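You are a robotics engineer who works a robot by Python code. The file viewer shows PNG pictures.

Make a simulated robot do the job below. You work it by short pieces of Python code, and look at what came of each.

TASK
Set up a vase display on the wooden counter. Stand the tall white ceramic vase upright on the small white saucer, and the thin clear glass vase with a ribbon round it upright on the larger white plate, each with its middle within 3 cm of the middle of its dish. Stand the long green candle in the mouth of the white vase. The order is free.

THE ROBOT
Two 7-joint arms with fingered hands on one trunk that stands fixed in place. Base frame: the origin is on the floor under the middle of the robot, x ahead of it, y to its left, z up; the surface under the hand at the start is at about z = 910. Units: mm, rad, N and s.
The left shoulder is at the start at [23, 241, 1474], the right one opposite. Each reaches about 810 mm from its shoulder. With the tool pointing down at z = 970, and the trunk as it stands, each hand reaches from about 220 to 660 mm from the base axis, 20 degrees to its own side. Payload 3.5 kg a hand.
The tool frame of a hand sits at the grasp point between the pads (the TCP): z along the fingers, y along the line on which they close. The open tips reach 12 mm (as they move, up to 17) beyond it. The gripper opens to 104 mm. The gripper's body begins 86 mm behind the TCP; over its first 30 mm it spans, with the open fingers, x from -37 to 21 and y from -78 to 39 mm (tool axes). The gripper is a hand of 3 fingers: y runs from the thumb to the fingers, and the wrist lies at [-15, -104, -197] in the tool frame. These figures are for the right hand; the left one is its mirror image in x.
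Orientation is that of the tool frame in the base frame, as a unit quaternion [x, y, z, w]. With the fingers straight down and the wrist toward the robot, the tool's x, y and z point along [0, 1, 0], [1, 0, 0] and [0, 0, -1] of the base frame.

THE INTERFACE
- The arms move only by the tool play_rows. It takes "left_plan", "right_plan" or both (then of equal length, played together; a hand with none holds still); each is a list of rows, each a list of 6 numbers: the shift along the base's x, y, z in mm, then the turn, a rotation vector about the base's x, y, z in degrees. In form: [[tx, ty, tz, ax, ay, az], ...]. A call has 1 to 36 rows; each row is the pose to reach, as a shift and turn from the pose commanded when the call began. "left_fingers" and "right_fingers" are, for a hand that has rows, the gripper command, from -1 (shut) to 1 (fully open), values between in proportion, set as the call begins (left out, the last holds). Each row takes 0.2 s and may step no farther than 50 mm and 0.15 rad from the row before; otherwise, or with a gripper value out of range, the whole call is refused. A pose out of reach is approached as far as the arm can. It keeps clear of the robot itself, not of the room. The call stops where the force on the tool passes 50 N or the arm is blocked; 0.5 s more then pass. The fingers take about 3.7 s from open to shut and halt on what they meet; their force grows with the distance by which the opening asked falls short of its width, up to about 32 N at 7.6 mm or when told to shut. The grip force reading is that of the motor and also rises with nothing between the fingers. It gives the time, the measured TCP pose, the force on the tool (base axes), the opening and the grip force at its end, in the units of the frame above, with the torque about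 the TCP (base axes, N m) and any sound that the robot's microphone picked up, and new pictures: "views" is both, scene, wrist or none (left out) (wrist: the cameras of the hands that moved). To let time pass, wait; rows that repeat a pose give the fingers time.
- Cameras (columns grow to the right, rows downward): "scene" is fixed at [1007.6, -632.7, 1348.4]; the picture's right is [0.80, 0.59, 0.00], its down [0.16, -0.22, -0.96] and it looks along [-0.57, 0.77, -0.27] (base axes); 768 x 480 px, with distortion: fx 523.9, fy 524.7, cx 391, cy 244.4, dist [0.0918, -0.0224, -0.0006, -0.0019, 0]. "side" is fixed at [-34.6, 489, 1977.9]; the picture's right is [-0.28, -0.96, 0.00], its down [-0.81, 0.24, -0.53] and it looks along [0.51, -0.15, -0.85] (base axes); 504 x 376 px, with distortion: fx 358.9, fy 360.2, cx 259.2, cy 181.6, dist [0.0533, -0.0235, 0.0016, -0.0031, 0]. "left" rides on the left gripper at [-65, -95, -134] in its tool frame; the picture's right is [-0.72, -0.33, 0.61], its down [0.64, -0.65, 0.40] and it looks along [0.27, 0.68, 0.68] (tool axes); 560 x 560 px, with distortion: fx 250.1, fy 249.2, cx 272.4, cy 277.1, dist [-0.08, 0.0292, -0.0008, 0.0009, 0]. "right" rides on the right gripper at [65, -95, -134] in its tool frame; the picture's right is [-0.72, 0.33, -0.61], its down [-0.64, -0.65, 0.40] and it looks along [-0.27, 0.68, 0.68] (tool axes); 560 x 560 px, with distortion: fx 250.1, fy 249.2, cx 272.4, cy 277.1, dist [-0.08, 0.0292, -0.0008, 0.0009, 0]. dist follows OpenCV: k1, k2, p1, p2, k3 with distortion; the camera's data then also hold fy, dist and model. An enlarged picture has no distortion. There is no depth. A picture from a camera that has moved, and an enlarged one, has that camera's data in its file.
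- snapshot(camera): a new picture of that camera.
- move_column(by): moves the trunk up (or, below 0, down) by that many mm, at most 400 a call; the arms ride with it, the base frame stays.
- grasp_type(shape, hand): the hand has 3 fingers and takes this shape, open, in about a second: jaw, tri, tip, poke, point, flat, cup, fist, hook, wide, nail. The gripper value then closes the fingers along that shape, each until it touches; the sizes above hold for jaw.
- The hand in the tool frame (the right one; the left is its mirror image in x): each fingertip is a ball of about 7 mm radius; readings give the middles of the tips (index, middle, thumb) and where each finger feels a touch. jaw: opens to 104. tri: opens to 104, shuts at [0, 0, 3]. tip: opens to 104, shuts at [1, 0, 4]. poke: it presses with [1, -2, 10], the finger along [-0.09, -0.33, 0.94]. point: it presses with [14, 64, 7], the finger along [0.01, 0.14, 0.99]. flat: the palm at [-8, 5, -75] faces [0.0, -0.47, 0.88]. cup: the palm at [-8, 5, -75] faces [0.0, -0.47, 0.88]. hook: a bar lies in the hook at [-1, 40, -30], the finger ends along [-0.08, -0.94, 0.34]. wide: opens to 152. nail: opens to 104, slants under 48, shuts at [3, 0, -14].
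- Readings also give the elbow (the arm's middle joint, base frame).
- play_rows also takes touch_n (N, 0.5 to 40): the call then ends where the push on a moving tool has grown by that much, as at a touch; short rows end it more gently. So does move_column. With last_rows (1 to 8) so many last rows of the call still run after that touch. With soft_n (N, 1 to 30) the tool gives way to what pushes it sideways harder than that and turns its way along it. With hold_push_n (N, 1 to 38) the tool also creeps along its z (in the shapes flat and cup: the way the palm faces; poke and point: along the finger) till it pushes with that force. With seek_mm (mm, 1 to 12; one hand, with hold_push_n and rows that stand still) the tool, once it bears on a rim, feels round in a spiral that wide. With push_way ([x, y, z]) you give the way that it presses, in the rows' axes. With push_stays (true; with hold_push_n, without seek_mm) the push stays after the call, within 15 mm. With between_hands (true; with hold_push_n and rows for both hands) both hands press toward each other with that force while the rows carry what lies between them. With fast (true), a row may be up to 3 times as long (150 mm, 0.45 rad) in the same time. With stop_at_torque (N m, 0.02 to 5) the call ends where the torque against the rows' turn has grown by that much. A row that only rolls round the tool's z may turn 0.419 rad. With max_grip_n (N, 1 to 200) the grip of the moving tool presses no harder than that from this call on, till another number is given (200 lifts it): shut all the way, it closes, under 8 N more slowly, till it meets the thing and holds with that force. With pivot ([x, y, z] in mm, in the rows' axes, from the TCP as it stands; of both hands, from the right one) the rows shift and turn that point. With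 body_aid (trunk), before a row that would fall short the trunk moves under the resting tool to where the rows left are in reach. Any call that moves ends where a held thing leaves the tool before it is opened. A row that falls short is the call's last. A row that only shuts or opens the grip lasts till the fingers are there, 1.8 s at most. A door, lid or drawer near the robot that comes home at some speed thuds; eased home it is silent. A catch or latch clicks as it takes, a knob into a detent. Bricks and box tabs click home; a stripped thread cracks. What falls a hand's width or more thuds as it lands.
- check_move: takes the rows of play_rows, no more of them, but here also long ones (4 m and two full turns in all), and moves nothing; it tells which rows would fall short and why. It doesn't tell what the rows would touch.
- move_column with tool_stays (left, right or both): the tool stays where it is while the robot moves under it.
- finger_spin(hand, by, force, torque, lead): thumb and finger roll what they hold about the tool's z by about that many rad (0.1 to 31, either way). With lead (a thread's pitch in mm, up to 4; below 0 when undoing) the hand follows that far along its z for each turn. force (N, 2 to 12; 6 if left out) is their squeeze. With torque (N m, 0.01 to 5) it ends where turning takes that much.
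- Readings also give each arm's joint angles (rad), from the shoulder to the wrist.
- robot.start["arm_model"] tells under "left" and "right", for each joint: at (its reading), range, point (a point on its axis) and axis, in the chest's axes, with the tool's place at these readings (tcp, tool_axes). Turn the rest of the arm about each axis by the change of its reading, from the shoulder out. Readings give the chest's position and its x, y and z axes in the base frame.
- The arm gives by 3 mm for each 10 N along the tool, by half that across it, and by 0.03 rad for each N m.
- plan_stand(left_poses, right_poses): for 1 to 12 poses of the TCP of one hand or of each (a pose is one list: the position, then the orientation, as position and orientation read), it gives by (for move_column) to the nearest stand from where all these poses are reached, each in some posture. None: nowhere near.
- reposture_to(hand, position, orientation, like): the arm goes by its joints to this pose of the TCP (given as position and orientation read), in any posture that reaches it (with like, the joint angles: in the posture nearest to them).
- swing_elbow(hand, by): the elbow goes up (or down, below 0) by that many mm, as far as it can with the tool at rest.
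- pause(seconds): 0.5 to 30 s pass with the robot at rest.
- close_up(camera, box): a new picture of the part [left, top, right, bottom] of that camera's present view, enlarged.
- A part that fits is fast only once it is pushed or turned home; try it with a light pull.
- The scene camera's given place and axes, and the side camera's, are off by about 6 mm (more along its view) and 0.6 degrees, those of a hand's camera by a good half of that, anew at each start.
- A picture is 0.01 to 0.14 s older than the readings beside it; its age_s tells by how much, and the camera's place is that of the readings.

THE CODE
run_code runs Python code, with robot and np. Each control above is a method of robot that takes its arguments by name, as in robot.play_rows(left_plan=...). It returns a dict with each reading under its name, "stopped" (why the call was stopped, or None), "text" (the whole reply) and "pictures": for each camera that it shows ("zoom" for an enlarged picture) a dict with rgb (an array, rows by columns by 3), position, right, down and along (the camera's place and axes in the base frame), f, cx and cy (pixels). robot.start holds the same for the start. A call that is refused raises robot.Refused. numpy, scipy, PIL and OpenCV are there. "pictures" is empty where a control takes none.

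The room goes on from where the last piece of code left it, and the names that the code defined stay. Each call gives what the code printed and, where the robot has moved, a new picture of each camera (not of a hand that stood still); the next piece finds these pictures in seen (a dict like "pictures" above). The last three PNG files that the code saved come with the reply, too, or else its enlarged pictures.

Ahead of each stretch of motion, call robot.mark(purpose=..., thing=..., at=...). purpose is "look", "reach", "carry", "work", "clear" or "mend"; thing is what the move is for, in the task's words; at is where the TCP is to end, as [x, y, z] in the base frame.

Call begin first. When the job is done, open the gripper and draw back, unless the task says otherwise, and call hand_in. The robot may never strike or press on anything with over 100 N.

Request:
begin()

```text
The code runs in /workdir/runs/start0.
clock: 0.0
left_position: [358.5, 438.9, 1354.0]
left_orientation: [0.707, 0.708, 0.0, 0.0]
left_ft_force: [0.3, 0.1, 0.1]
left_torque: [0.02, 0.03, 0.01]
left_finger_gap: 103.3
left_grip_force: 0.0
left_shape: jaw
left_fingertips: [[-6.2, 58.4, 3.0], [11.2, 59.1, 3.9], [-0.2, -59.5, 1.4]]
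left_joint angles: [-0.031, 1.222, 0.597, 2.161, 1.283, -1.621, 0.372]
left_elbow: [43.6, 527.6, 1383.5]
right_position: [405.3, 56.1, 1355.2]
right_orientation: [0.707, 0.708, -0.001, 0.0]
right_ft_force: [-0.4, 0.2, -1.2]
right_torque: [0.0, -0.01, -0.03]
right_finger_gap: 103.7
right_grip_force: 0.0
right_shape: jaw
right_fingertips: [[6.1, 58.2, 3.0], [-10.7, 58.5, 4.6], [0.8, -58.6, 2.2]]
right_joint angles: [1.758, 0.08, -1.482, 1.81, -2.018, 1.719, -1.468]
right_elbow: [320.9, -235.8, 1529.3]
trunk travel left (down, up): [-568.0, 186.0]
chest position: [4.0, -0.4, 1474.7]
chest axes: [[1.0, 0.0, -0.0091], [0.0, 1.0, 0.0], [0.0091, 0.0, 1.0]]
at 0 s; pictures: scene, right, left, side
```

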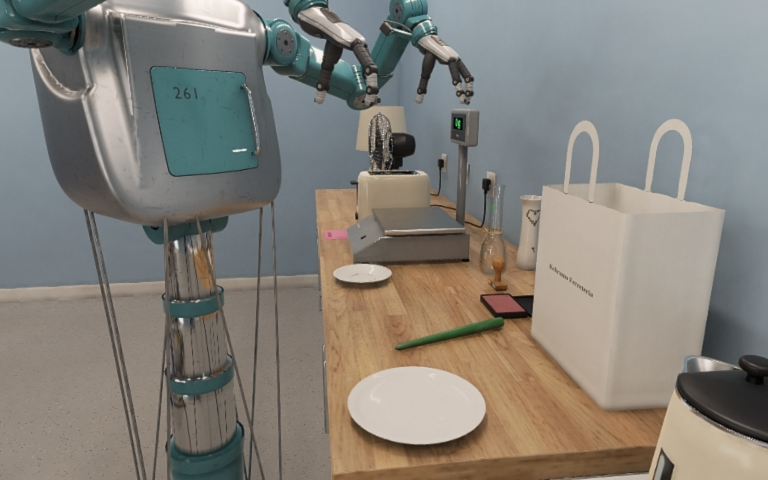

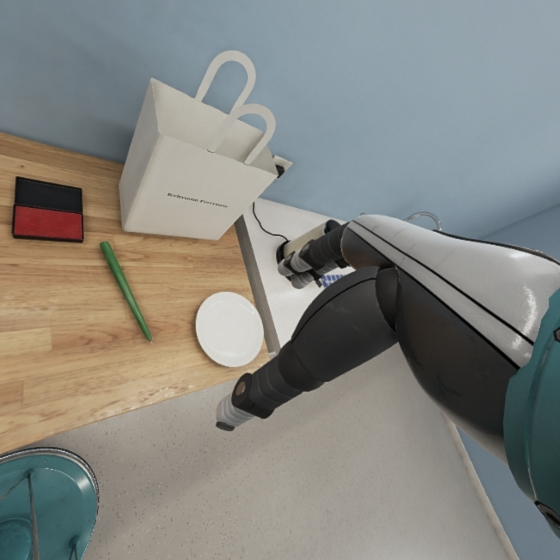

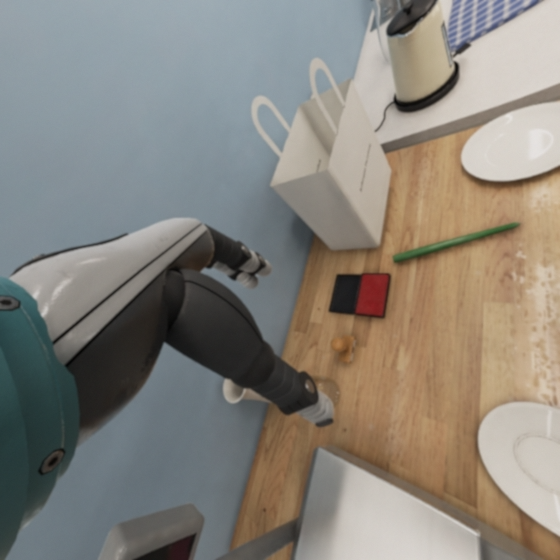

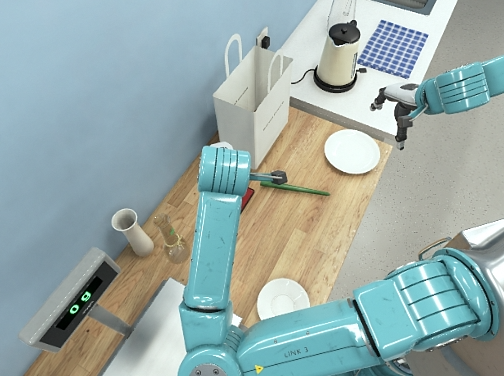

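```python
from PIL import Image
import cv2, json
print(robot.start.keys())
for k,p in robot.start['pictures'].items():
    print(k,{a:(b if a!='rgb' else b.shape) for a,b in p.items()})
print(robot.start['arm_model'])
z=robot.close_up(camera='scene',box=[450,170,570,300])
print(z['text']); zs1=z['pictures']['zoom']; print({a:(b if a!='rgb' else b.shape) for a,b in zs1.items()})
z=robot.close_up(camera='side',box=[100,185,200,285]); zd1=z['pictures']['zoom']
z=robot.close_up(camera='left',box=[200,300,370,470]); zl1=z['pictures']['zoom']
```

```text
dict_keys(['stopped', 'text', 'clock', 'left_position', 'left_orientation', 'left_ft_force', 'left_torque', 'left_finger_gap', 'left_grip_force', 'left_shape', 'left_fingertips', 'left_joint angles', 'left_elbow', 'right_position', 'right_orientation', 'right_ft_force', 'right_torque', 'right_finger_gap', 'right_grip_force', 'right_shape', 'right_fingertips', 'right_joint angles', 'right_elbow', 'trunk travel left (down, up)', 'chest position', 'chest axes', 'pictures', 'arm_model'])
scene {'position': array([1007.6, -632.7, 1348.4]), 'right': array([0.8039, 0.5948, 0.    ]), 'down': array([ 0.1625, -0.2196, -0.962 ]), 'along': array([-0.5722,  0.7733, -0.2732]), 'f': 523.9, 'cx': 391.0, 'cy': 244.4, 'fy': 524.7, 'dist': array([ 0.0918, -0.0224, -0.0006, -0.0019,  0.    ]), 'model': 'radial', 'age_s': 0.034, 'rgb': (480, 768, 3)}
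right {'position': array([ 310.7,  121.8, 1487.5]), 'right': array([ 0.327 , -0.7186,  0.6138]), 'down': array([-0.6532, -0.6412, -0.4026]), 'along': array([ 0.6829, -0.2693, -0.6791]), 'f': 250.1, 'cx': 272.4, 'cy': 277.1, 'fy': 249.2, 'dist': array([-0.08  ,  0.0292, -0.0008,  0.0009,  0.    ]), 'model': 'radial', 'age_s': 0.039, 'rgb': (560, 560, 3)}
left {'position': array([ 264.1,  374.6, 1489.1]), 'right': array([-0.3252, -0.7201, -0.6129]), 'down': array([-0.6536,  0.6396, -0.4047]), 'along': array([ 0.6834,  0.269 , -0.6787]), 'f': 250.1, 'cx': 272.4, 'cy': 277.1, 'fy': 249.2, 'dist': array([-0.08  ,  0.0292, -0.0008,  0.0009,  0.    ]), 'model': 'radial', 'age_s': 0.04, 'rgb': (560, 560, 3)}
side {'position': array([ -34.6,  489. , 1977.9]), 'right': array([-0.2849, -0.9585,  0.    ]), 'down': array([-0.8105,  0.2409, -0.534 ]), 'along': array([ 0.5118, -0.1521, -0.8455]), 'f': 358.9, 'cx': 259.2, 'cy': 181.6, 'fy': 360.2, 'dist': array([ 0.0533, -0.0235,  0.0016, -0.0031,  0.    ]), 'model': 'radial', 'age_s': 0.033, 'rgb': (376, 504, 3)}
{'left': {'at': [-0.03142, 1.2226, 0.5962, 2.16019, 1.28264, -1.62106, 0.37158], 'range': [[-1.15192, 2.96706], [-0.40143, 2.56563], [-2.56563, 2.56563], [0.03491, 2.51327], [-2.86234, 2.86234], [-2.00713, 2.00713], [-3.00197, 3.00197]], 'point': [[20.0, 173.5, 0.0], [20.0, 240.5, 0.0], [19.0, 325.6, -30.9], [41.0, 529.5, -88.5], [117.2, 522.7, -34.6], [251.1, 453.9, 80.3], [284.6, 453.9, 36.7]], 'axis': [[0.0, -1.0, 0.0], [0.9995, 0.0, -0.0314], [0.0107, -0.94, 0.3411], [0.5369, -0.2824, -0.795], [-0.7072, 0.3631, -0.6066], [-0.2884, -0.9316, -0.2214], [-0.6091, 0.0001, 0.7931]], 'slides': [False, False, False, False, False, False, False], 'tcp': [357.3, 438.8, -116.0], 'tool_axes': [[0.0005, 1.0, 0.0002], [1.0, -0.0005, 0.0091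], [0.0091, 0.0002, -1.0]]}, 'right': {'at': [1.75702, 0.08063, -1.48161, 1.80956, -2.0169, 1.71985, -1.46747], 'range': [[-1.15192, 2.96706], [-0.40143, 2.56563], [-2.56563, 2.56563], [0.03491, 2.51327], [-2.86234, 2.86234], [-2.00713, 2.00713], [-3.00197, 3.00197]], 'point': [[20.0, -173.5, 0.0], [20.0, -240.5, 0.0], [108.6, -247.8, 16.7], [317.2, -236.3, 58.6], [329.7, -144.2, 69.4], [297.3, 42.1, 80.0], [330.8, 42.1, 36.4]], 'axis': [[0.0, -1.0, 0.0], [0.1852, 0.0, -0.9827], [0.9795, -0.0806, 0.1846], [-0.1915, -0.0888, 0.9775], [-0.1711, 0.9837, 0.0558], [-0.7892, -0.1029, -0.6054], [0.6087, -0.0001, -0.7934]], 'slides': [False, False, False, False, False, False, False], 'tcp': [403.5, 57.1, -116.3], 'tool_axes': [[0.0002, 1.0, 0.0], [1.0, -0.0002, 0.0086], [0.0086, 0.0, -1.0]]}}
3.71 times; it has an f, cx and cy of its own
{'position': array([1007.6, -632.7, 1348.4]), 'right': array([0.8039, 0.5948, 0.    ]), 'down': array([ 0.1625, -0.2196, -0.962 ]), 'along': array([-0.5722,  0.7733, -0.2732]), 'f': 1941.2, 'cx': -54.1, 'cy': 274.5, 'age_s': 0.034, 'rgb': (480, 768, 3)}
at 0 s; pictures: 002_zoom.png, 003_zoom.png, 004_zoom.png
```

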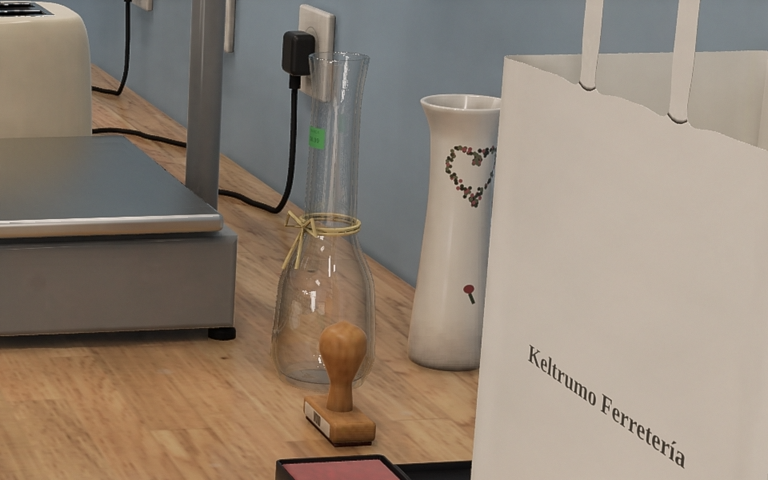

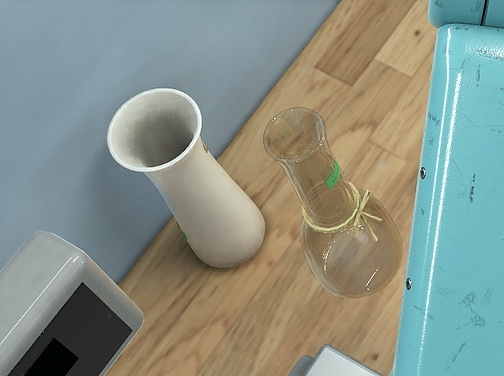

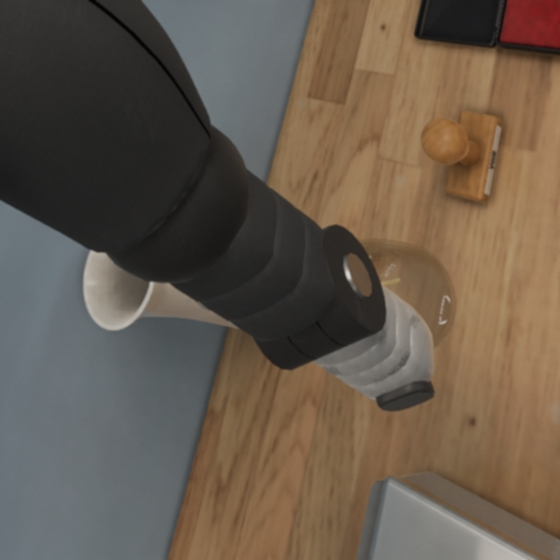

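```python
S=robot.start['pictures']
def ray(p,u,v):
    fy=p.get('fy',p['f'])
    if 'dist' in p and p['dist'] is not None:
        K=np.array([[p['f'],0,p['cx']],[0,fy,p['cy']],[0,0,1.]])
        x,y=cv2.undistortPointsIter(np.array([[[u,v]]],float),K,np.array(p['dist'],float),None,None,(3,100,1e-9))[0,0]
    else:
        x=(u-p['cx'])/p['f']; y=(v-p['cy'])/fy
    d=np.array(p['along'])+x*np.array(p['right'])+y*np.array(p['down'])
    return np.array(p['position'],float),d/np.linalg.norm(d)
def onz(p,u,v,z):
    o,d=ray(p,u,v); return o+d*(z-o[2])/d[2]
def tri(*obs):
    A=np.zeros((3,3));b=np.zeros(3);R=[]
    for p,u,v in obs:
        o,d=ray(p,u,v);M=np.eye(3)-np.outer(d,d);A+=M;b+=M@o;R.append((o,M))
    X=np.linalg.solve(A,b)
    return X.round(1),[round(float(np.linalg.norm(M@(X-o))),1) for o,M in R]
def proj(p,X):
    X=np.atleast_2d(np.array(X,float))-p['position']
    c=np.stack([X@p['right'],X@p['down'],X@p['along']],1)
    x=c[:,0]/c[:,2];y=c[:,1]/c[:,2]
    if 'dist' in p and p['dist'] is not None:
        k1,k2,p1,p2,k3=p['dist'];r=x*x+y*y;g=1+k1*r+k2*r*r
        x,y=x*g+2*p1*x*y+p2*(r+2*x*x),y*g+p1*(r+2*y*y)+2*p2*x*y
    return np.stack([p['f']*x+p['cx'],p.get('fy',p['f'])*y+p['cy']],1)
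np.set_printoptions(suppress=True,precision=3,linewidth=160)
def zoom(c,box):
    return robot.close_up(camera=c,box=box)['pictures']['zoom']
print('white top',tri((zs1,465,102),(zd1,154,129),(zl1,118,285)))
print('glass top',tri((zs1,339,57),(zd1,295,134)))
print('stamp top',tri((zs1,343,343),(zl1,444,141)))
zs2=zoom('scene',[325,240,405,300])
zs3=zoom('scene',[335,305,515,450])
zd2=zoom('side',[245,115,395,215])
```

```text
white top (array([ 486.6,  716.6, 1089.5]), [8.6, 4.9, 6.6])
glass top (array([ 433.2,  610.6, 1127.1]), [4.7, 4.7])
stamp top (array([493.7, 513.8, 955.2]), [5.8, 5.8])
at 0 s; pictures: 005_zoom.png, 006_zoom.png, 007_zoom.png
```

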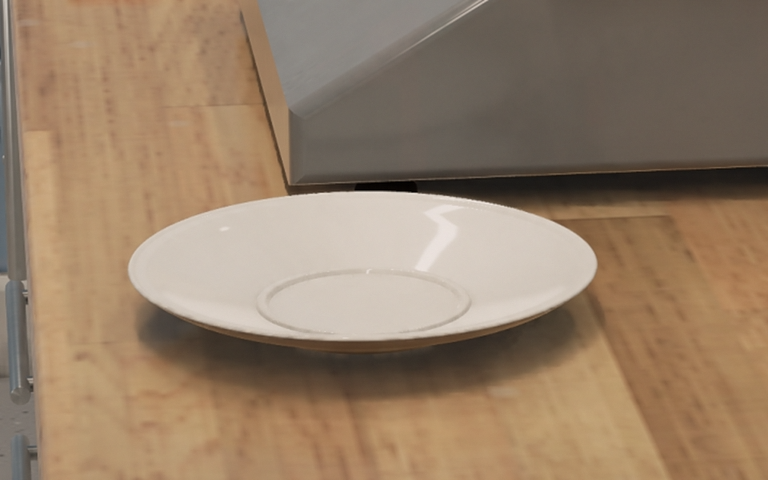

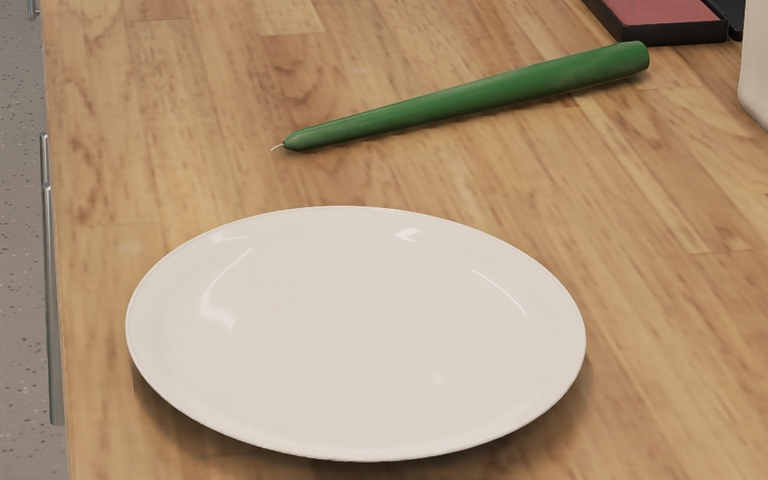

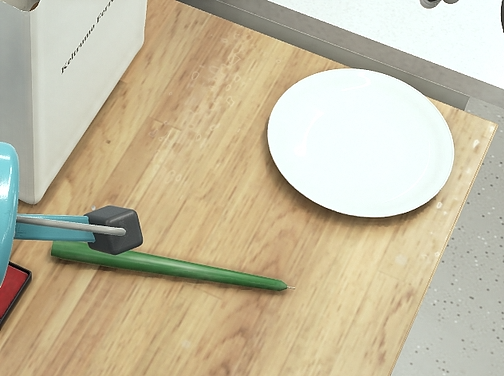

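```python
zd3=zoom('side',[245,265,325,335])
zl2=zoom('left',[385,180,530,300])
zr2=zoom('right',[80,225,200,355])
```

```text
at 0 s; pictures: 008_zoom.png, 009_zoom.png, 010_zoom.png
```

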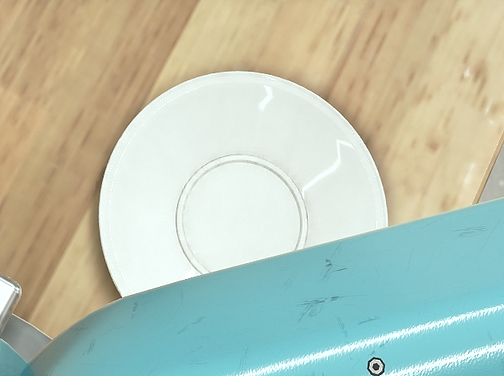

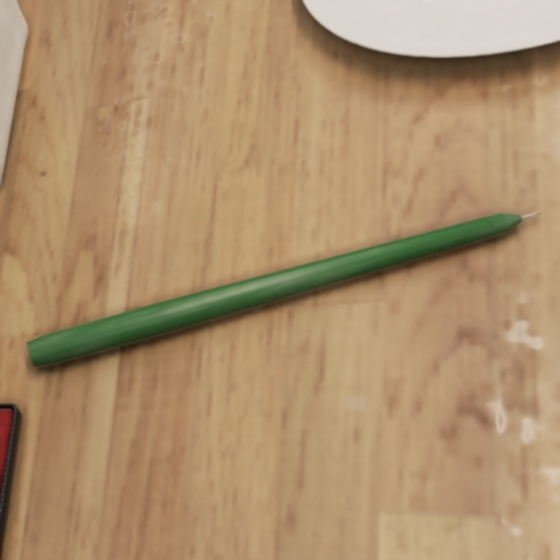

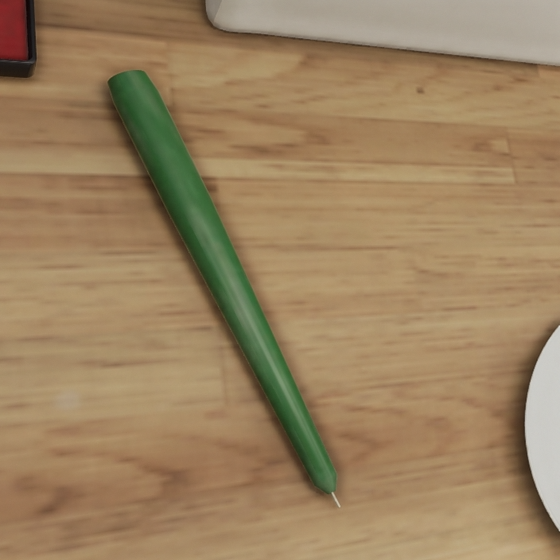

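```python
print('candle tip',tri((zs3,284,144),(zd2,287,287),(zl2,522,218),(zr2,331,491)))
print('candle tip LR',tri((zl2,522,218),(zr2,331,491)))
print('candle base',tri((zs3,644,55),(zd2,51,249),(zl2,32,354),(zr2,126,77)))
print('candle base LR',tri((zl2,32,354),(zr2,126,77)))
print('saucer ring',tri((zs2,364,302),(zd3,241,217)))
print('plate',tri((zs3,356,328),(zd2,360,142),(S['right'],230,329)))
for n,p,u,v in [('tip',zs3,284,144),('tip',zd2,287,287),('tip',zl2,522,218),('tip',zr2,331,491)]:
    print(n,onz(p,u,v,917))
zl3=zoom('left',[440,390,560,540])
zr3=zoom('right',[180,280,280,380])
zl4=zoom('left',[320,255,420,375])
```

```text
candle tip (array([496. ,  76.7, 904.4]), [3.2, 1.6, 2.2, 3.7])
candle tip LR (array([494.4,  80.9, 913.8]), [0.2, 0.2])
candle base (array([607.4, 295.3, 910.1]), [5.4, 2.4, 3.5, 5.5])
candle base LR (array([603.7, 295.8, 923.7]), [0.5, 0.5])
saucer ring (array([192.6, 347.9, 898.1]), [1.1, 1.1])
plate (array([635.2, -65.6, 915.7]), [0.6, 2.5, 2.5])
tip [509.453  52.963 917.   ]
tip [488.777  80.305 917.   ]
tip [493.273  82.515 917.   ]
tip [493.165  81.075 917.   ]
at 0 s; pictures: 011_zoom.png, 012_zoom.png, 013_zoom.png
```

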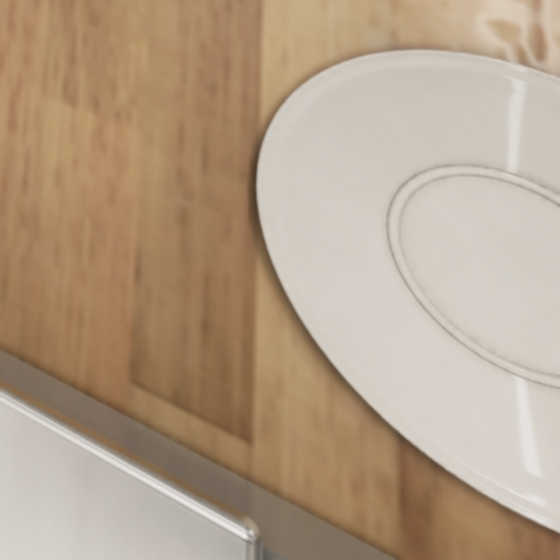

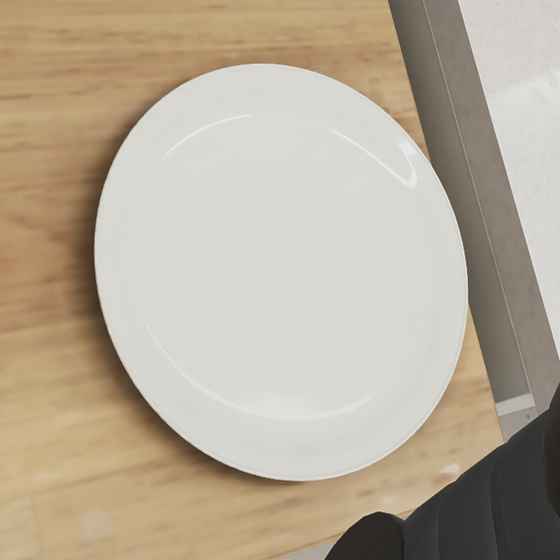

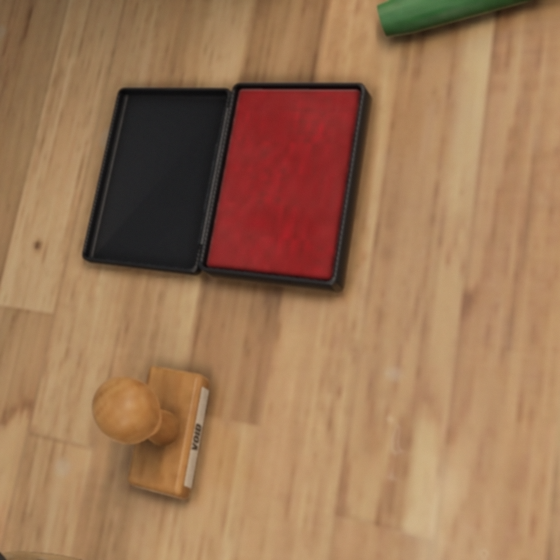

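```python
from scipy.spatial.transform import Rotation as Rot
st=robot.start
tips={}
for h in ['left','right']:
    R=Rot.from_quat(st[h+'_orientation']); tips[h]=R.apply(np.array(st[h+'_fingertips']))+np.array(st[h+'_position'])
    print(h,tips[h])
zs4=zoom('scene',[305,60,395,120]); print(proj(zs4,tips['right']))
zs5=zoom('scene',[400,60,490,120]); print(proj(zs5,tips['left']))
zd4=zoom('side',[355,90,435,160]); print(proj(zd4,tips['right']))
```

```text
left [[ 416.909  432.783 1351.   ]
 [ 417.584  450.184 1350.1  ]
 [ 299.     438.616 1352.6  ]]
right [[ 463.487   62.278 1352.109]
 [ 463.809   45.476 1350.532]
 [ 346.696   56.814 1353.082]]
[[593.597 251.47 ]
 [541.957 259.556]
 [146.06  248.052]]
[[531.262 261.298]
 [564.29  264.817]
 [180.522 256.103]]
[[131.753  97.941]
 [165.379  91.91 ]
 [273.101 296.939]]
at 0 s; pictures: 014_zoom.png, 015_zoom.png, 016_zoom.png
```

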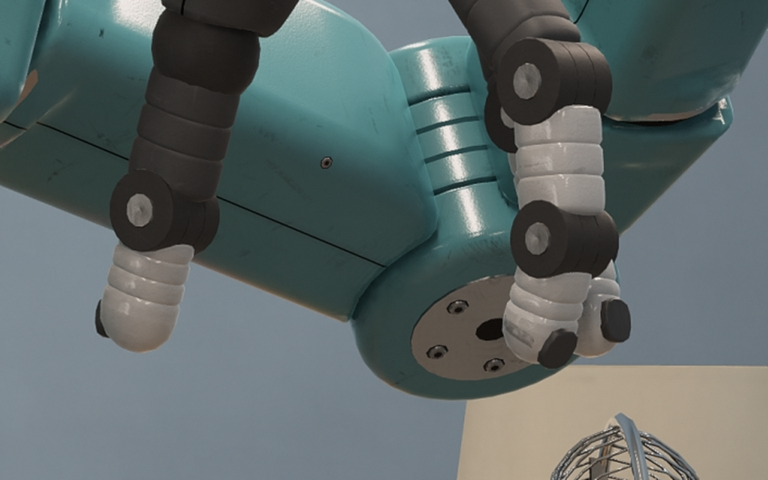

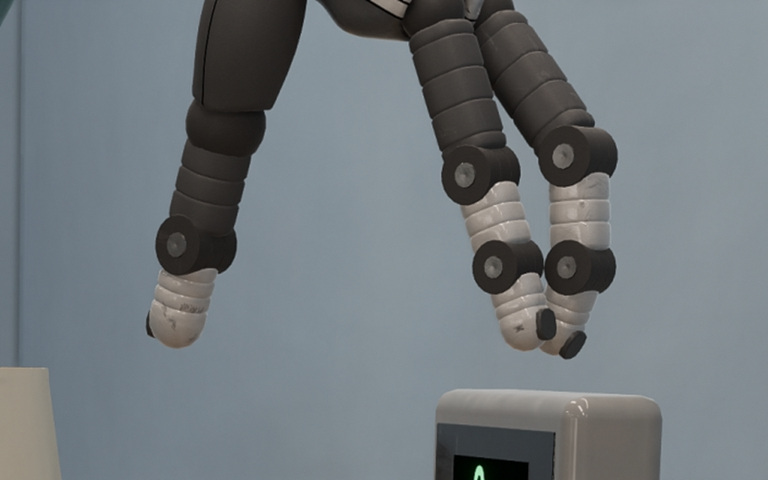

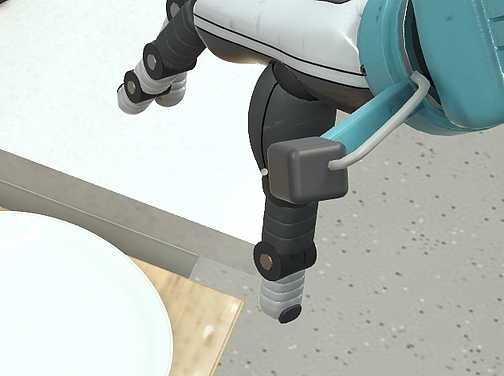

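```python
zr4=zoom('right',[0,165,100,265])
zs6=zoom('scene',[470,280,550,330])
zr5=zoom('right',[195,350,295,450]); print(proj(zr5,tips['right'])); print(proj(zl1,tips['left']))
```

```text
[[ 489.439 -429.134]
 [ 554.979 -360.924]
 [ 194.839  322.39 ]]
[[213.943 -96.317]
 [171.431 -56.554]
 [391.544 354.733]]
at 0 s; pictures: 017_zoom.png, 018_zoom.png, 019_zoom.png
```

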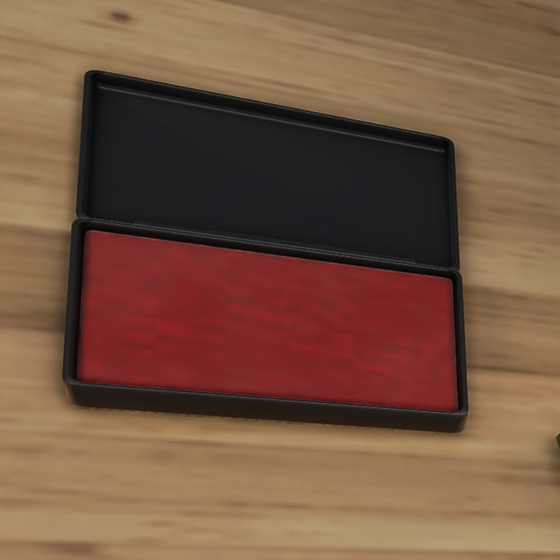

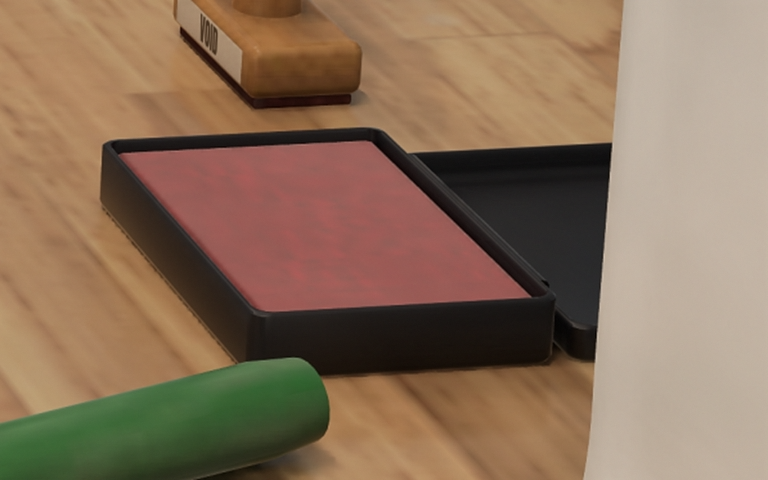

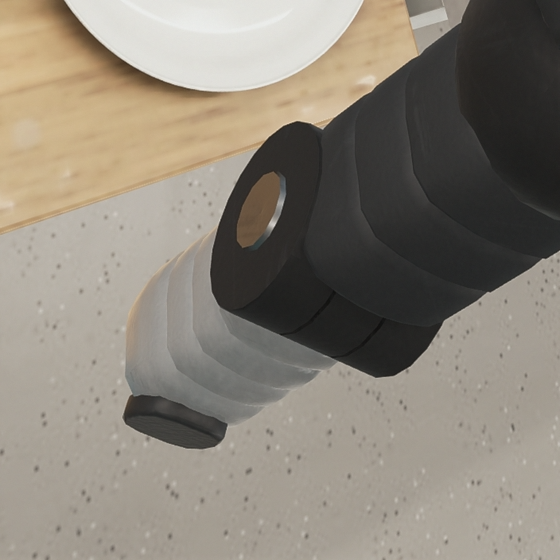

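```python
from scipy.optimize import least_squares
def contour(p,seed,sat=45,val=140,n=40,keep=None):
    hsv=cv2.cvtColor(np.ascontiguousarray(p['rgb']),cv2.COLOR_RGB2HSV)
    m=((hsv[...,1]<sat)&(hsv[...,2]>val)).astype(np.uint8)
    m=cv2.morphologyEx(m,cv2.MORPH_OPEN,np.ones((7,7),np.uint8))
    nl,lab=cv2.connectedComponents(m); m=(lab==lab[seed[1],seed[0]]).astype(np.uint8)
    c=max(cv2.findContours(m,cv2.RETR_EXTERNAL,cv2.CHAIN_APPROX_NONE)[0],key=len)[:,0].astype(float)
    H,W=m.shape
    c=c[(c[:,0]>2)&(c[:,1]>2)&(c[:,0]<W-3)&(c[:,1]<H-3)]
    if keep: c=c[keep(c)]
    return c[np.linspace(0,len(c)-1,n).astype(int)]
circ={
 'plate':[('scene',zs3,contour(zs3,(350,330))),('side',zd2,contour(zd2,(360,140),val=215,sat=30)),('right',zr3,contour(zr3,(280,280),val=165))],
 'saucer':[('scene',zs2,contour(zs2,(360,240),val=170)),('side',zd3,contour(zd3,(240,120),sat=30,val=200,keep=lambda c:c[:,1]<297-(c[:,0]-120)*0.27-10)),('left',zl3,contour(zl3,(350,250),sat=50))],
 'ring':[('scene',zs2,np.array([(257,304),(471,302),(364,269)])),('side',zd3,np.array([(176,216),(240,155),(307,220)])),('left',zl3,np.array([(388,222),(465,165),(545,385),(440,325)]))],
 'wtop':[('scene',zs1,np.array([(420,101),(462,94),(470,110)])),('side',zd1,np.array([(108,137),(160,88),(201,122),(147,171)])),('left',zl1,np.array([(83,285),(112,330),(151,290)]))],
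 'gtop':[('scene',zs1,np.array([(309,57),(369,58),(339,52),(339,62)])),('side',zd1,np.array([(263,137),(297,106),(326,130),(292,162)]))],
}
c0={'plate':[635,-65,930,95],'saucer':[190,345,930,70],'ring':[190,345,915,32],'wtop':[485,715,1100,31],'gtop':[433,610,1135,20]}
pts={
 'tip':[('scene',zs3,284,144),('side',zd2,287,287),('left',zl2,522,218),('right',zr2,331,491)],
 'base':[('scene',zs3,644,55),('left',zl2,32,354),('right',zr2,126,77)],
 'knob':[('scene',zs1,343,343),('left',zl1,444,141)],
 'A':[('right',zr4,79,380),('left',zl4,331,279),('scene',zs6,120,154)],
 'B':[('right',zr4,457,410),('left',zl4,361,90),('scene',zs6,256,312)],
 'C':[('right',zr4,86,230),('left',zl4,208,264),('scene',zs6,372,141)],
 'D':[('right',zr4,452,279),('left',zl4,239,89),('scene',zs6,533,299)],
 'knot':[('right',zr4,120,16),('left',zl4,37,245)],
 'corner':[('side',zd4,244,301),('scene',S['scene'],331,473)],
}
known=[('scene',zs4,590,321,tips['right'][0]),('scene',zs4,537,331,tips['right'][1]),('scene',zs4,139,316,tips['right'][2]),
('scene',zs5,526,323,tips['left'][0]),('scene',zs5,560,329,tips['left'][1]),('scene',zs5,178,321,tips['left'][2]),
('side',zd4,133,98,tips['right'][0]),('side',zd4,170,92,tips['right'][1]),('side',zd4,279,302,tips['right'][2])]
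cams=['scene','side','left','right']
def corr(p,c):
    q=dict(p);R=Rot.from_rotvec(c[3:]);q['position']=np.array(p['position'])+c[:3]
    for k in ['right','down','along']: q[k]=R.apply(p[k])
    return q
def pre(p,u,v): return ray(p,u,v)
PK=[(c,*pre(p,u,v),X) for c,p,u,v,X in known]
PP={k:[(c,*pre(p,u,v)) for c,p,u,v in o] for k,o in pts.items()}
PC={k:[(c,np.array(p['position'],float),np.array([pre(p,u,v)[1] for u,v in uv])) for c,p,uv in o] for k,o in circ.items()}
x0=np.concatenate([np.zeros(24)]+[tri(*[o[1:] for o in v])[0] for v in pts.values()]+[c0[k] for k in circ])
def res(x):
    C={c:(x[6*i:6*i+3],Rot.from_rotvec(x[6*i+3:6*i+6]).as_matrix()) for i,c in enumerate(cams)};r=[]
    for i,c in enumerate(cams):
        s=1 if i<2 else .55
        r+=list(x[6*i:6*i+3]/(5*s))+list(x[6*i+3:6*i+6]/(0.008*s))
    for c,o,d,X in PK: r+=list(np.cross(C[c][1]@d,X-o-C[c][0])/1.0)
    j=24
    for k,v in PP.items():
        X=x[j:j+3];j+=3
        for c,o,d in v: r+=list(np.cross(C[c][1]@d,X-o-C[c][0])/(0.8 if k not in('base','corner') else 2))
    for k,v in PC.items():
        X=x[j:j+4];j+=4
        for c,o,D in v:
            D=D@C[c][1].T;o=o+C[c][0];P=o+D*((X[2]-o[2])/D[:,2])[:,None]
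            rad=P[:,:2]-X[:2];n=np.linalg.norm(rad,axis=1);u=rad/n[:,None]
            t=np.stack([-u[:,1],u[:,0],0*n],1);nn=np.cross(D,t);nn/=np.linalg.norm(nn,axis=1)[:,None]
            w=np.abs((nn[:,:2]*u).sum(1))
            r+=list((n-X[3])*w/(0.7*np.sqrt(max(1,len(n)/5))))
    return np.array(r)
sol=least_squares(res,x0,loss='soft_l1',x_scale='jac');x=sol.x
cov=np.linalg.inv(sol.jac.T@sol.jac);sd=np.sqrt(np.diag(cov))
print(sol.cost,np.abs(sol.fun).max())
CC={c:x[6*i:6*i+6] for i,c in enumerate(cams)}
for c in cams: print(c,CC[c][:3],np.degrees(CC[c][3:]))
j=24
for k in pts: print(k,x[j:j+3],sd[j:j+3]);j+=3
for k in circ: print(k,x[j:j+4],sd[j:j+4]);j+=4
```

```text
13.327290265898295 1.1985354145752183
scene [0.221 1.238 4.809] [ 0.549  0.206 -0.003]
side [ 4.294 -1.308 -5.764] [-0.024 -0.084 -0.066]
left [-1.144 -0.726  0.558] [-0.143  0.093  0.009]
right [ 0.55  -0.898 -1.916] [-0.102  0.065  0.27 ]
tip [492.134  79.954 916.829] [1.551 1.42  1.869]
base [602.755 294.558 922.876] [2.122 2.266 2.665]
knob [490.187 511.123 971.588] [1.538 2.204 1.794]
A [505.126 399.776 923.247] [1.55  1.954 1.894]
B [576.243 326.489 925.303] [1.549 1.82  1.879]
C [549.592 444.113 923.391] [1.552 2.12  1.918]
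D [621.589 371.297 924.766] [1.58  2.005 1.932]
knot [632.338 521.421 910.37 ] [2.684 2.734 3.889]
corner [ 620.337 -227.446  911.643] [2.573 2.51  2.824]
plate [632.54  -60.98  931.836  99.175] [1.681 1.484 1.836 0.413]
saucer [192.701 349.981 929.925  74.325] [1.872 1.57  1.83  0.409]
ring [192.396 350.085 915.9    34.161] [1.852 1.6   2.027 0.312]
wtop [ 485.742  707.672 1104.604   32.493] [1.474 2.746 1.486 0.393]
gtop [ 431.162  607.622 1144.649   20.876] [1.339 2.302 1.227 0.373]
at 0 s; pictures: none, as the robot has not moved
```

```python
def K(c,p): return corr(p,CC[c])
def prof(p,c,rows):
    for v,u1,u2 in rows:
        P=[]
        for u in (u1,u2):
            o,d=ray(p,u,v); t=((np.array(c)-o[:2])@d[:2])/(d[:2]@d[:2]); P.append(o+t*d)
        print('z %.0f dia %.1f'%((P[0][2]+P[1][2])/2,np.linalg.norm(P[0]-P[1])),((P[0]+P[1])/2)[:2])
zs7=zoom('scene',[470,178,560,282])
zs8=zoom('scene',[335,100,505,275])
zd5=zoom('side',[10,225,260,376])
```

```text
at 0 s; pictures: 020_zoom.png, 021_zoom.png, 022_zoom.png
```

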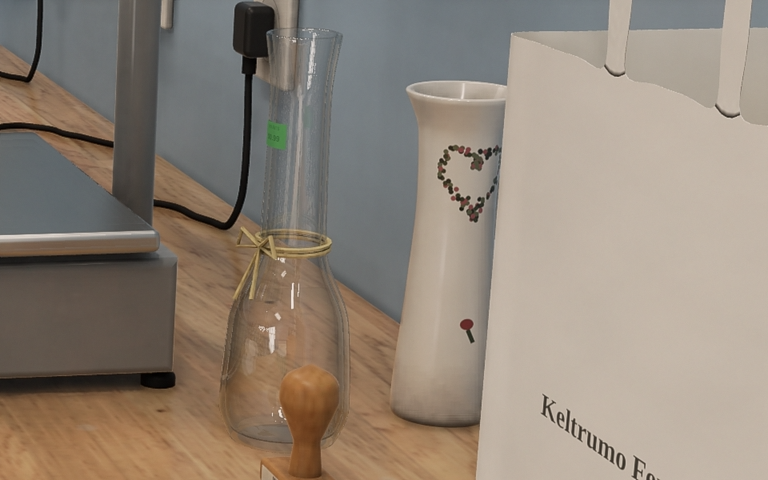

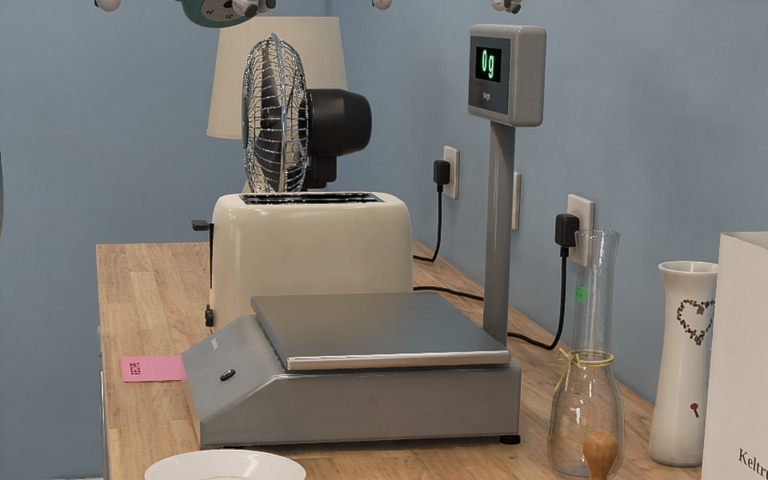

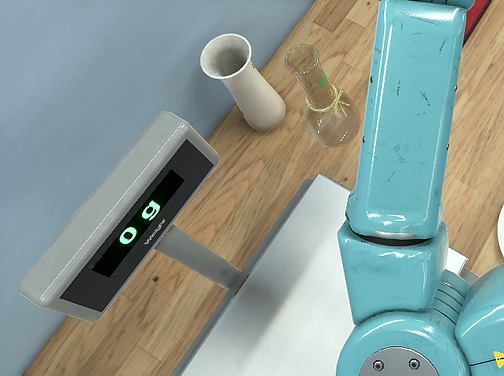

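```python
G=np.array([431.2,607.6]);W=np.array([485.7,707.7])
p=K('scene',zs7)
prof(p,G,[(35,266,343),(60,269,338),(90,270,333),(130,267,331),(170,264,328),(220,262,326),(260,253,329),(300,234,345),(350,224,350),(400,220,349),(430,229,339)])
print('white')
for v,u in [(90,406),(105,412),(125,418),(150,418),(200,415),(250,411),(300,404),(350,396),(400,390),(412,393)]:
    o,d=ray(p,u,v); t=((W-o[:2])@d[:2])/(d[:2]@d[:2]); P=o+t*d; print(round(P[2]),np.linalg.norm(P[:2]-W).round(1))
a=K('scene',zs8);b=K('side',zd5);L=K('left',S['left']);Rr=K('right',S['right']);Sc=K('scene',S['scene']);Sd=K('side',S['side'])
print('platform far-right',tri((a,508,351),(b,319,174),(L,318,448)))
print('platform near-right',tri((a,288,358),(b,467,258),(K('left',zl3),250,522)))
print('display right top front',tri((a,518,29),(b,185,124)))
print('display right bottom front',tri((a,512,125),(b,220,160)))
print('display left top front',tri((a,471,27),(b,45,306)))
print('display right top back',tri((a,545,29),(b,165,110)))
print('pole base',tri((a,495,335),(b,237,282)))
print('scale front foot',onz(a,200,446,918), onz(a,510,443,910))
print('bag top near-left',tri((Sc,543,185),(Rr,152,78),(Sd,250,118)))
print('bag base near-left',onz(Rr,124,231,910),onz(L,380,247,910))
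print('bag base near-right',onz(Rr,219,239,910),onz(Sc,606,409,910))
print('bag base far-left',onz(L,330,250,910))
print('bag top near-right',tri((Sc,630,213),(Rr,278,176)))
print('bag handle',tri((Sc,585,121),(Rr,258,104)))
print('wall',onz(K('left',zl1),312,0,910),onz(K('left',zl1),168,560,910),onz(b,315,0,910),onz(b,20,376,910))
```

```text
z 1144 dia 41.9 [431.289 607.288]
z 1130 dia 37.6 [431.479 607.444]
z 1113 dia 34.5 [431.319 607.416]
z 1090 dia 35.2 [431.203 607.352]
z 1067 dia 35.4 [430.835 607.178]
z 1039 dia 35.6 [431.249 607.368]
z 1015 dia 42.4 [430.9   607.098]
z 992 dia 62.2 [431.374 606.902]
z 962 dia 71.0 [431.592 606.768]
z 932 dia 73.1 [431.774 606.791]
z 914 dia 62.6 [432.328 607.337]
white
1103 32.1
1094 28.1
1083 23.9
1068 22.9
1038 22.7
1008 22.9
977 25.0
946 27.6
914 29.1
907 26.8
platform far-right (array([ 330.6,  630.7, 1013. ]), [0.2, 0.6, 0.9])
platform near-right (array([ 174.3,  470.8, 1012.9]), [0.9, 1.6, 2.0])
display right top front (array([ 293.5,  693.7, 1326. ]), [0.5, 0.5])
display right bottom front (array([ 291.4,  692.5, 1231.3]), [0.2, 0.2])
display left top front (array([ 169. ,  813.6, 1324.4]), [0.4, 0.4])
display right top back (array([ 313.7,  711.1, 1325.6]), [0.2, 0.2])
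pole base (array([238. , 757.2, 991.1]), [7.0, 7.0])
scale front foot [ 92.828 430.294 918.   ] [326.013 651.393 910.   ]
bag top near-left (array([ 655. ,  323.8, 1226.9]), [25.4, 42.3, 22.0])
bag base near-left [666.789 293.157 910.   ] [663.547 292.775 910.   ]
bag base near-right [857.999 109.858 910.   ] [849.002 121.854 910.   ]
bag base far-left [768.675 396.826 910.   ]
bag top near-right (array([ 850.8,  111.1, 1206.1]), [2.6, 2.6])
bag handle (array([ 750.7,  213.7, 1320.2]), [1.2, 1.2])
wall [705.202 567.368 910.   ] [372.454 891.928 910.   ] [663.428 604.958 910.   ] [ 218.721 1049.469  910.   ]
at 0 s; pictures: none, as the robot has not moved
```

```python
from scipy.spatial.transform import Slerp, RotationSpline
from scipy.interpolate import CubicSpline, PchipInterpolator
def side(a,ph):
    a=np.radians(a);ph=np.radians(ph)
    z=np.array([np.cos(a)*np.cos(ph),np.sin(a)*np.cos(ph),-np.sin(ph)]);y=np.array([-np.sin(a),np.cos(a),0])
    return Rot.from_matrix(np.stack([np.cross(y,z),y,z],1))
AM=robot.start['arm_model']
def fk(h,q,chest):
    m=AM[h];R=np.eye(3);t=np.zeros(3);P=[]
    for i in range(7):
        p=np.array(m['point'][i]);P.append(R@p+t)
        Ri=Rot.from_rotvec(np.array(m['axis'][i])*(q[i]-m['at'][i])).as_matrix()
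        t=t+R@(p-Ri@p);R=R@Ri
    C=np.array(st['chest axes']).T
    return C@(R@np.array(m['tcp'])+t)+chest, C@R@np.array(m['tool_axes']).T, np.array(P)@C.T+chest
def ik(h,p,R,q0,chest,w=3):
    rg=np.array(AM[h]['range']);mid=rg.mean(1)
    def f(q):
        pp,RR,_=fk(h,q,chest)
        return np.concatenate([pp-p,300*Rot.from_matrix(RR@R.as_matrix().T).as_rotvec(),w*(q-q0),4*((q-mid)/(rg[:,1]-mid))**3])
    s=least_squares(f,np.clip(q0,rg[:,0]+1e-3,rg[:,1]-1e-3),bounds=(rg[:,0],rg[:,1]))
    return s.x,np.linalg.norm(s.fun[:6])
PL=np.array([632.5,-61.]);SA=np.array([192.5,350.])
chest=np.array([4,-.4,1474.7-100])
q=np.array(st['left_joint angles'])
seq=[('pre',[350,575,1130],side(20,25)),('glass',[*G,1085],side(20,25)),('lift',[400,540,1200],side(10,25)),('mid',[520,240,1200],side(-30,25)),('plate',[*PL,1092],side(-60,25)),
('mid',[450,300,1200],side(-20,25)),('prew',[410,650,1100],side(35,25)),('white',[*W,1055],side(35,25)),('w2',[400,540,1170],side(0,25)),('w3',[280,420,1170],side(-30,25))]
for a_ in (-40,-60,-80): seq.append(('saucer%d'%a_,[*SA,1062],side(a_,25)))
seq+=[('c0',[350,300,1200],side(-100,60)),('candle',[510,115,920],side(-117.3,90)),('c1',[450,200,1250],side(-100,40)),('c2',[300,300,1340],side(-90,0))]
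for a_ in (-90,-70): seq+=[('ins%d'%a_,[*SA,1340],side(a_,0)),('insl%d'%a_,[*SA,1140],side(a_,0))]
for n,p,R in seq:
    for _ in range(3): q,e=ik('left',np.array(p,float),R,q,chest)
    P=fk('left',q,chest)[2]
    print(n,round(e,1),q.round(2),'elbow',P[3].round(),'wrist',P[5].round())
```

```text
pre 0.1 [-0.14  0.06  0.66  2.22 -0.37 -1.02  1.77] elbow [   2.  276. 1074.] wrist [ 212.  414. 1200.]
glass 0.0 [ 0.07  0.15  0.58  1.81 -0.52 -0.86  1.91] elbow [  65.  302. 1081.] wrist [ 293.  446. 1155.]
lift 0.1 [-0.02  0.24  0.57  2.31 -0.2  -1.26  1.67] elbow [  41.  327. 1085.] wrist [ 236.  405. 1270.]
mid 0.1 [ 0.18  0.23 -0.13  2.25 -0.16 -1.23  1.67] elbow [ 103.  306. 1090.] wrist [ 307.  242. 1270.]
plate 0.0 [ 0.67 -0.02 -0.73  1.19 -0.18 -0.58  1.92] elbow [ 225.  214. 1150.] wrist [ 449.   47. 1162.]
mid 0.1 [-0.04  0.26  0.    2.49 -0.24 -1.31  1.73] elbow [  39.  317. 1082.] wrist [ 240.  265. 1270.]
prew 0.0 [ 0.16  0.2   0.57  1.73 -0.75 -1.04  2.11] elbow [  92.  314. 1089.] wrist [ 318.  458. 1170.]
white 0.0 [ 0.52  0.25  0.7   1.1  -1.06 -0.7   2.29] elbow [ 183.  332. 1134.] wrist [ 394.  516. 1125.]
w2 0.1 [-0.21  0.34  0.62  2.24  0.05 -1.05  1.69] elbow [ -13.  356. 1097.] wrist [ 215.  436. 1240.]
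w3 3.5 [-0.62  0.04  1.    2.51  1.09 -0.93  0.87] elbow [-140.  278. 1123.] wrist [  68.  426. 1237.]
saucer-40 0.1 [-0.95 -0.22  0.8   2.31  1.72 -0.75 -0.06] elbow [-210.  195. 1187.] wrist [ -16.  389. 1132.]
saucer-60 0.1 [-0.76 -0.05  0.96  2.15  1.76 -1.19 -0.09] elbow [-174.  247. 1145.] wrist [  10.  458. 1132.]
saucer-80 0.0 [-0.67  0.2   0.92  1.98  1.85 -1.44 -0.15] elbow [-145.  321. 1137.] wrist [  58.  514. 1132.]
c0 0.1 [-0.19  1.12  0.45  2.23  1.56 -1.23  0.48] elbow [  26.  517. 1251.] wrist [ 267.  428. 1363.]
candle 0.0 [ 0.5   0.32 -0.69  1.41  0.47 -0.98  0.13] elbow [ 182.  317. 1128.] wrist [ 424.  176. 1117.]
c1 0.0 [ 0.57  0.88 -0.22  1.94  1.55 -1.2   0.69] elbow [ 152.  470. 1224.] wrist [ 375.  376. 1365.]
c2 0.0 [-0.14  0.57  0.85  2.21  2.06 -1.33  0.87] elbow [   7.  421. 1132.] wrist [ 196.  497. 1325.]
ins-90 0.0 [-0.38  0.49  1.28  2.19  2.36 -1.57  0.81] elbow [ -64.  406. 1137.] wrist [  88.  547. 1325.]
insl-90 0.0 [-0.58  0.32  0.89  1.82  2.21 -1.61  0.06] elbow [-116.  356. 1132.] wrist [  88.  547. 1125.]
ins-70 0.1 [-0.44  0.29  1.47  2.4   2.21 -1.43  0.91] elbow [ -96.  353. 1120.] wrist [  27.  500. 1325.]
insl-70 0.0 [-0.61  0.03  1.04  2.01  2.11 -1.46  0.1 ] elbow [-139.  275. 1122.] wrist [  27.  500. 1125.]
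at 0 s; pictures: none, as the robot has not moved
```

```python
last=robot.start
def cur(h='left'):
    return np.array(last[h+'_position'],float),Rot.from_quat(last[h+'_orientation'])
def torows(poses,h='left'):
    p0,R0=cur(h)
    return [[float(v) for v in (*(np.array(p)-p0),*np.degrees((R*R0.inv()).as_rotvec()))] for p,R in poses]
Rg=side(15,30);zg=Rg.as_matrix()[:,2];pg=np.array([*G,1087.])
Rw=side(18,30);zw=Rw.as_matrix()[:,2];pw=np.array([*W,1055.])
seq=[(pg-90*zg,Rg),(pg,Rg),(pg+[-20,-20,100],Rg),([520,240,1190],side(-25,30)),([*PL,1140],side(-57,30)),([*PL,1088],side(-57,30)),
(np.array([*PL,1090])-110*side(-57,30).as_matrix()[:,2],side(-57,30)),([470,380,1170],side(-20,30)),(pw-90*zw,Rw),(pw,Rw),(pw+[0,0,50],Rw),([320,520,1120],side(-15,30)),([*SA,1110],side(-55,30)),([*SA,1055],side(-55,30)),
(np.array([*SA,1060])-110*side(-55,30).as_matrix()[:,2],side(-55,30)),([180,400,1220],side(-70,45)),([400,220,1150],side(-110,80)),([510,115,1000],side(-117.3,90)),([510,115,920],side(-117.3,90)),([510,115,1050],side(-117.3,90)),([400,220,1300],side(-100,30)),([*SA,1340],side(-75,0)),([*SA,1130],side(-75,0))]
r=robot.check_move(left_plan=torows(seq),right_plan=[[0,-220,0,0,0,0]]*len(seq))
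print(r['text']);print(r.keys())
```

```text
Traceback (most recent call last):
  File "code11", line 13, in <module>
    r=robot.check_move(left_plan=torows(seq),right_plan=[[0,-220,0,0,0,0]]*len(seq))
Refused: row 22 goes too far
at 0 s; pictures: scene, side
```

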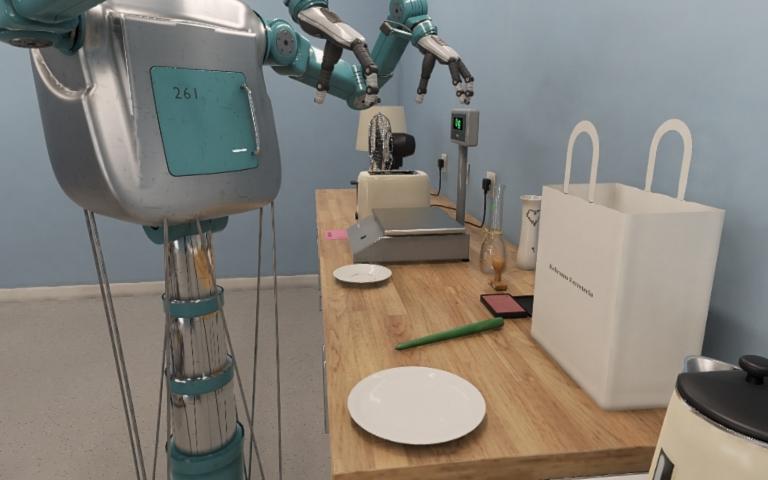

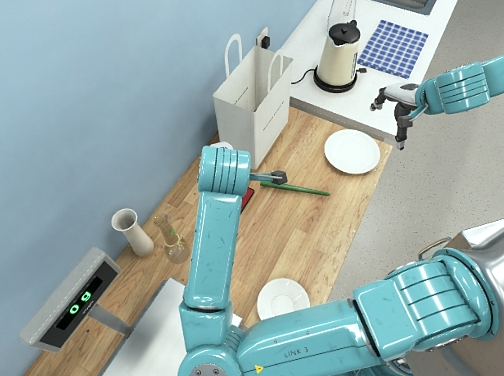

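```python
for s in (seq[:19],seq[8:]):
    r=robot.check_move(left_plan=torows(s),right_plan=[[0,-220,0,0,0,0]]*len(s))
    print(r['text']);print(r.keys())
```

```text
left hand would fall short: row 16, 17, 18, 19 (row 16: joint 1, 7 at its end (1 is at the shoulder); short by 22.0 mm and 0.07 rad; another posture of the arm reaches the last pose; with body_aid the robot looks for a place from which the rows are in reach)
left fingertips at the last pose, as now bent (base frame): [[560.0, 83.0, 918.0], [568.0, 98.0, 917.0], [459.0, 142.0, 919.0]]
right fingertips at the last pose, as now bent (base frame): [[464.0, -157.0, 1351.0], [465.0, -174.0, 1350.0], [347.0, -163.0, 1352.0]]
dict_keys(['stopped', 'text', 'left hand would fall short', 'left fingertips at the last pose, as now bent (base frame)', 'right fingertips at the last pose, as now bent (base frame)', 'pictures'])
every row is in reach
left fingertips at the last pose, as now bent (base frame): [[250.0, 362.0, 1137.0], [252.0, 361.0, 1120.0], [137.0, 333.0, 1131.0]]
right fingertips at the last pose, as now bent (base frame): [[464.0, -157.0, 1351.0], [465.0, -174.0, 1350.0], [347.0, -163.0, 1352.0]]
dict_keys(['stopped', 'text', 'every row is in reach', 'left fingertips at the last pose, as now bent (base frame)', 'right fingertips at the last pose, as now bent (base frame)', 'pictures'])
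at 0 s; pictures: scene, side
```

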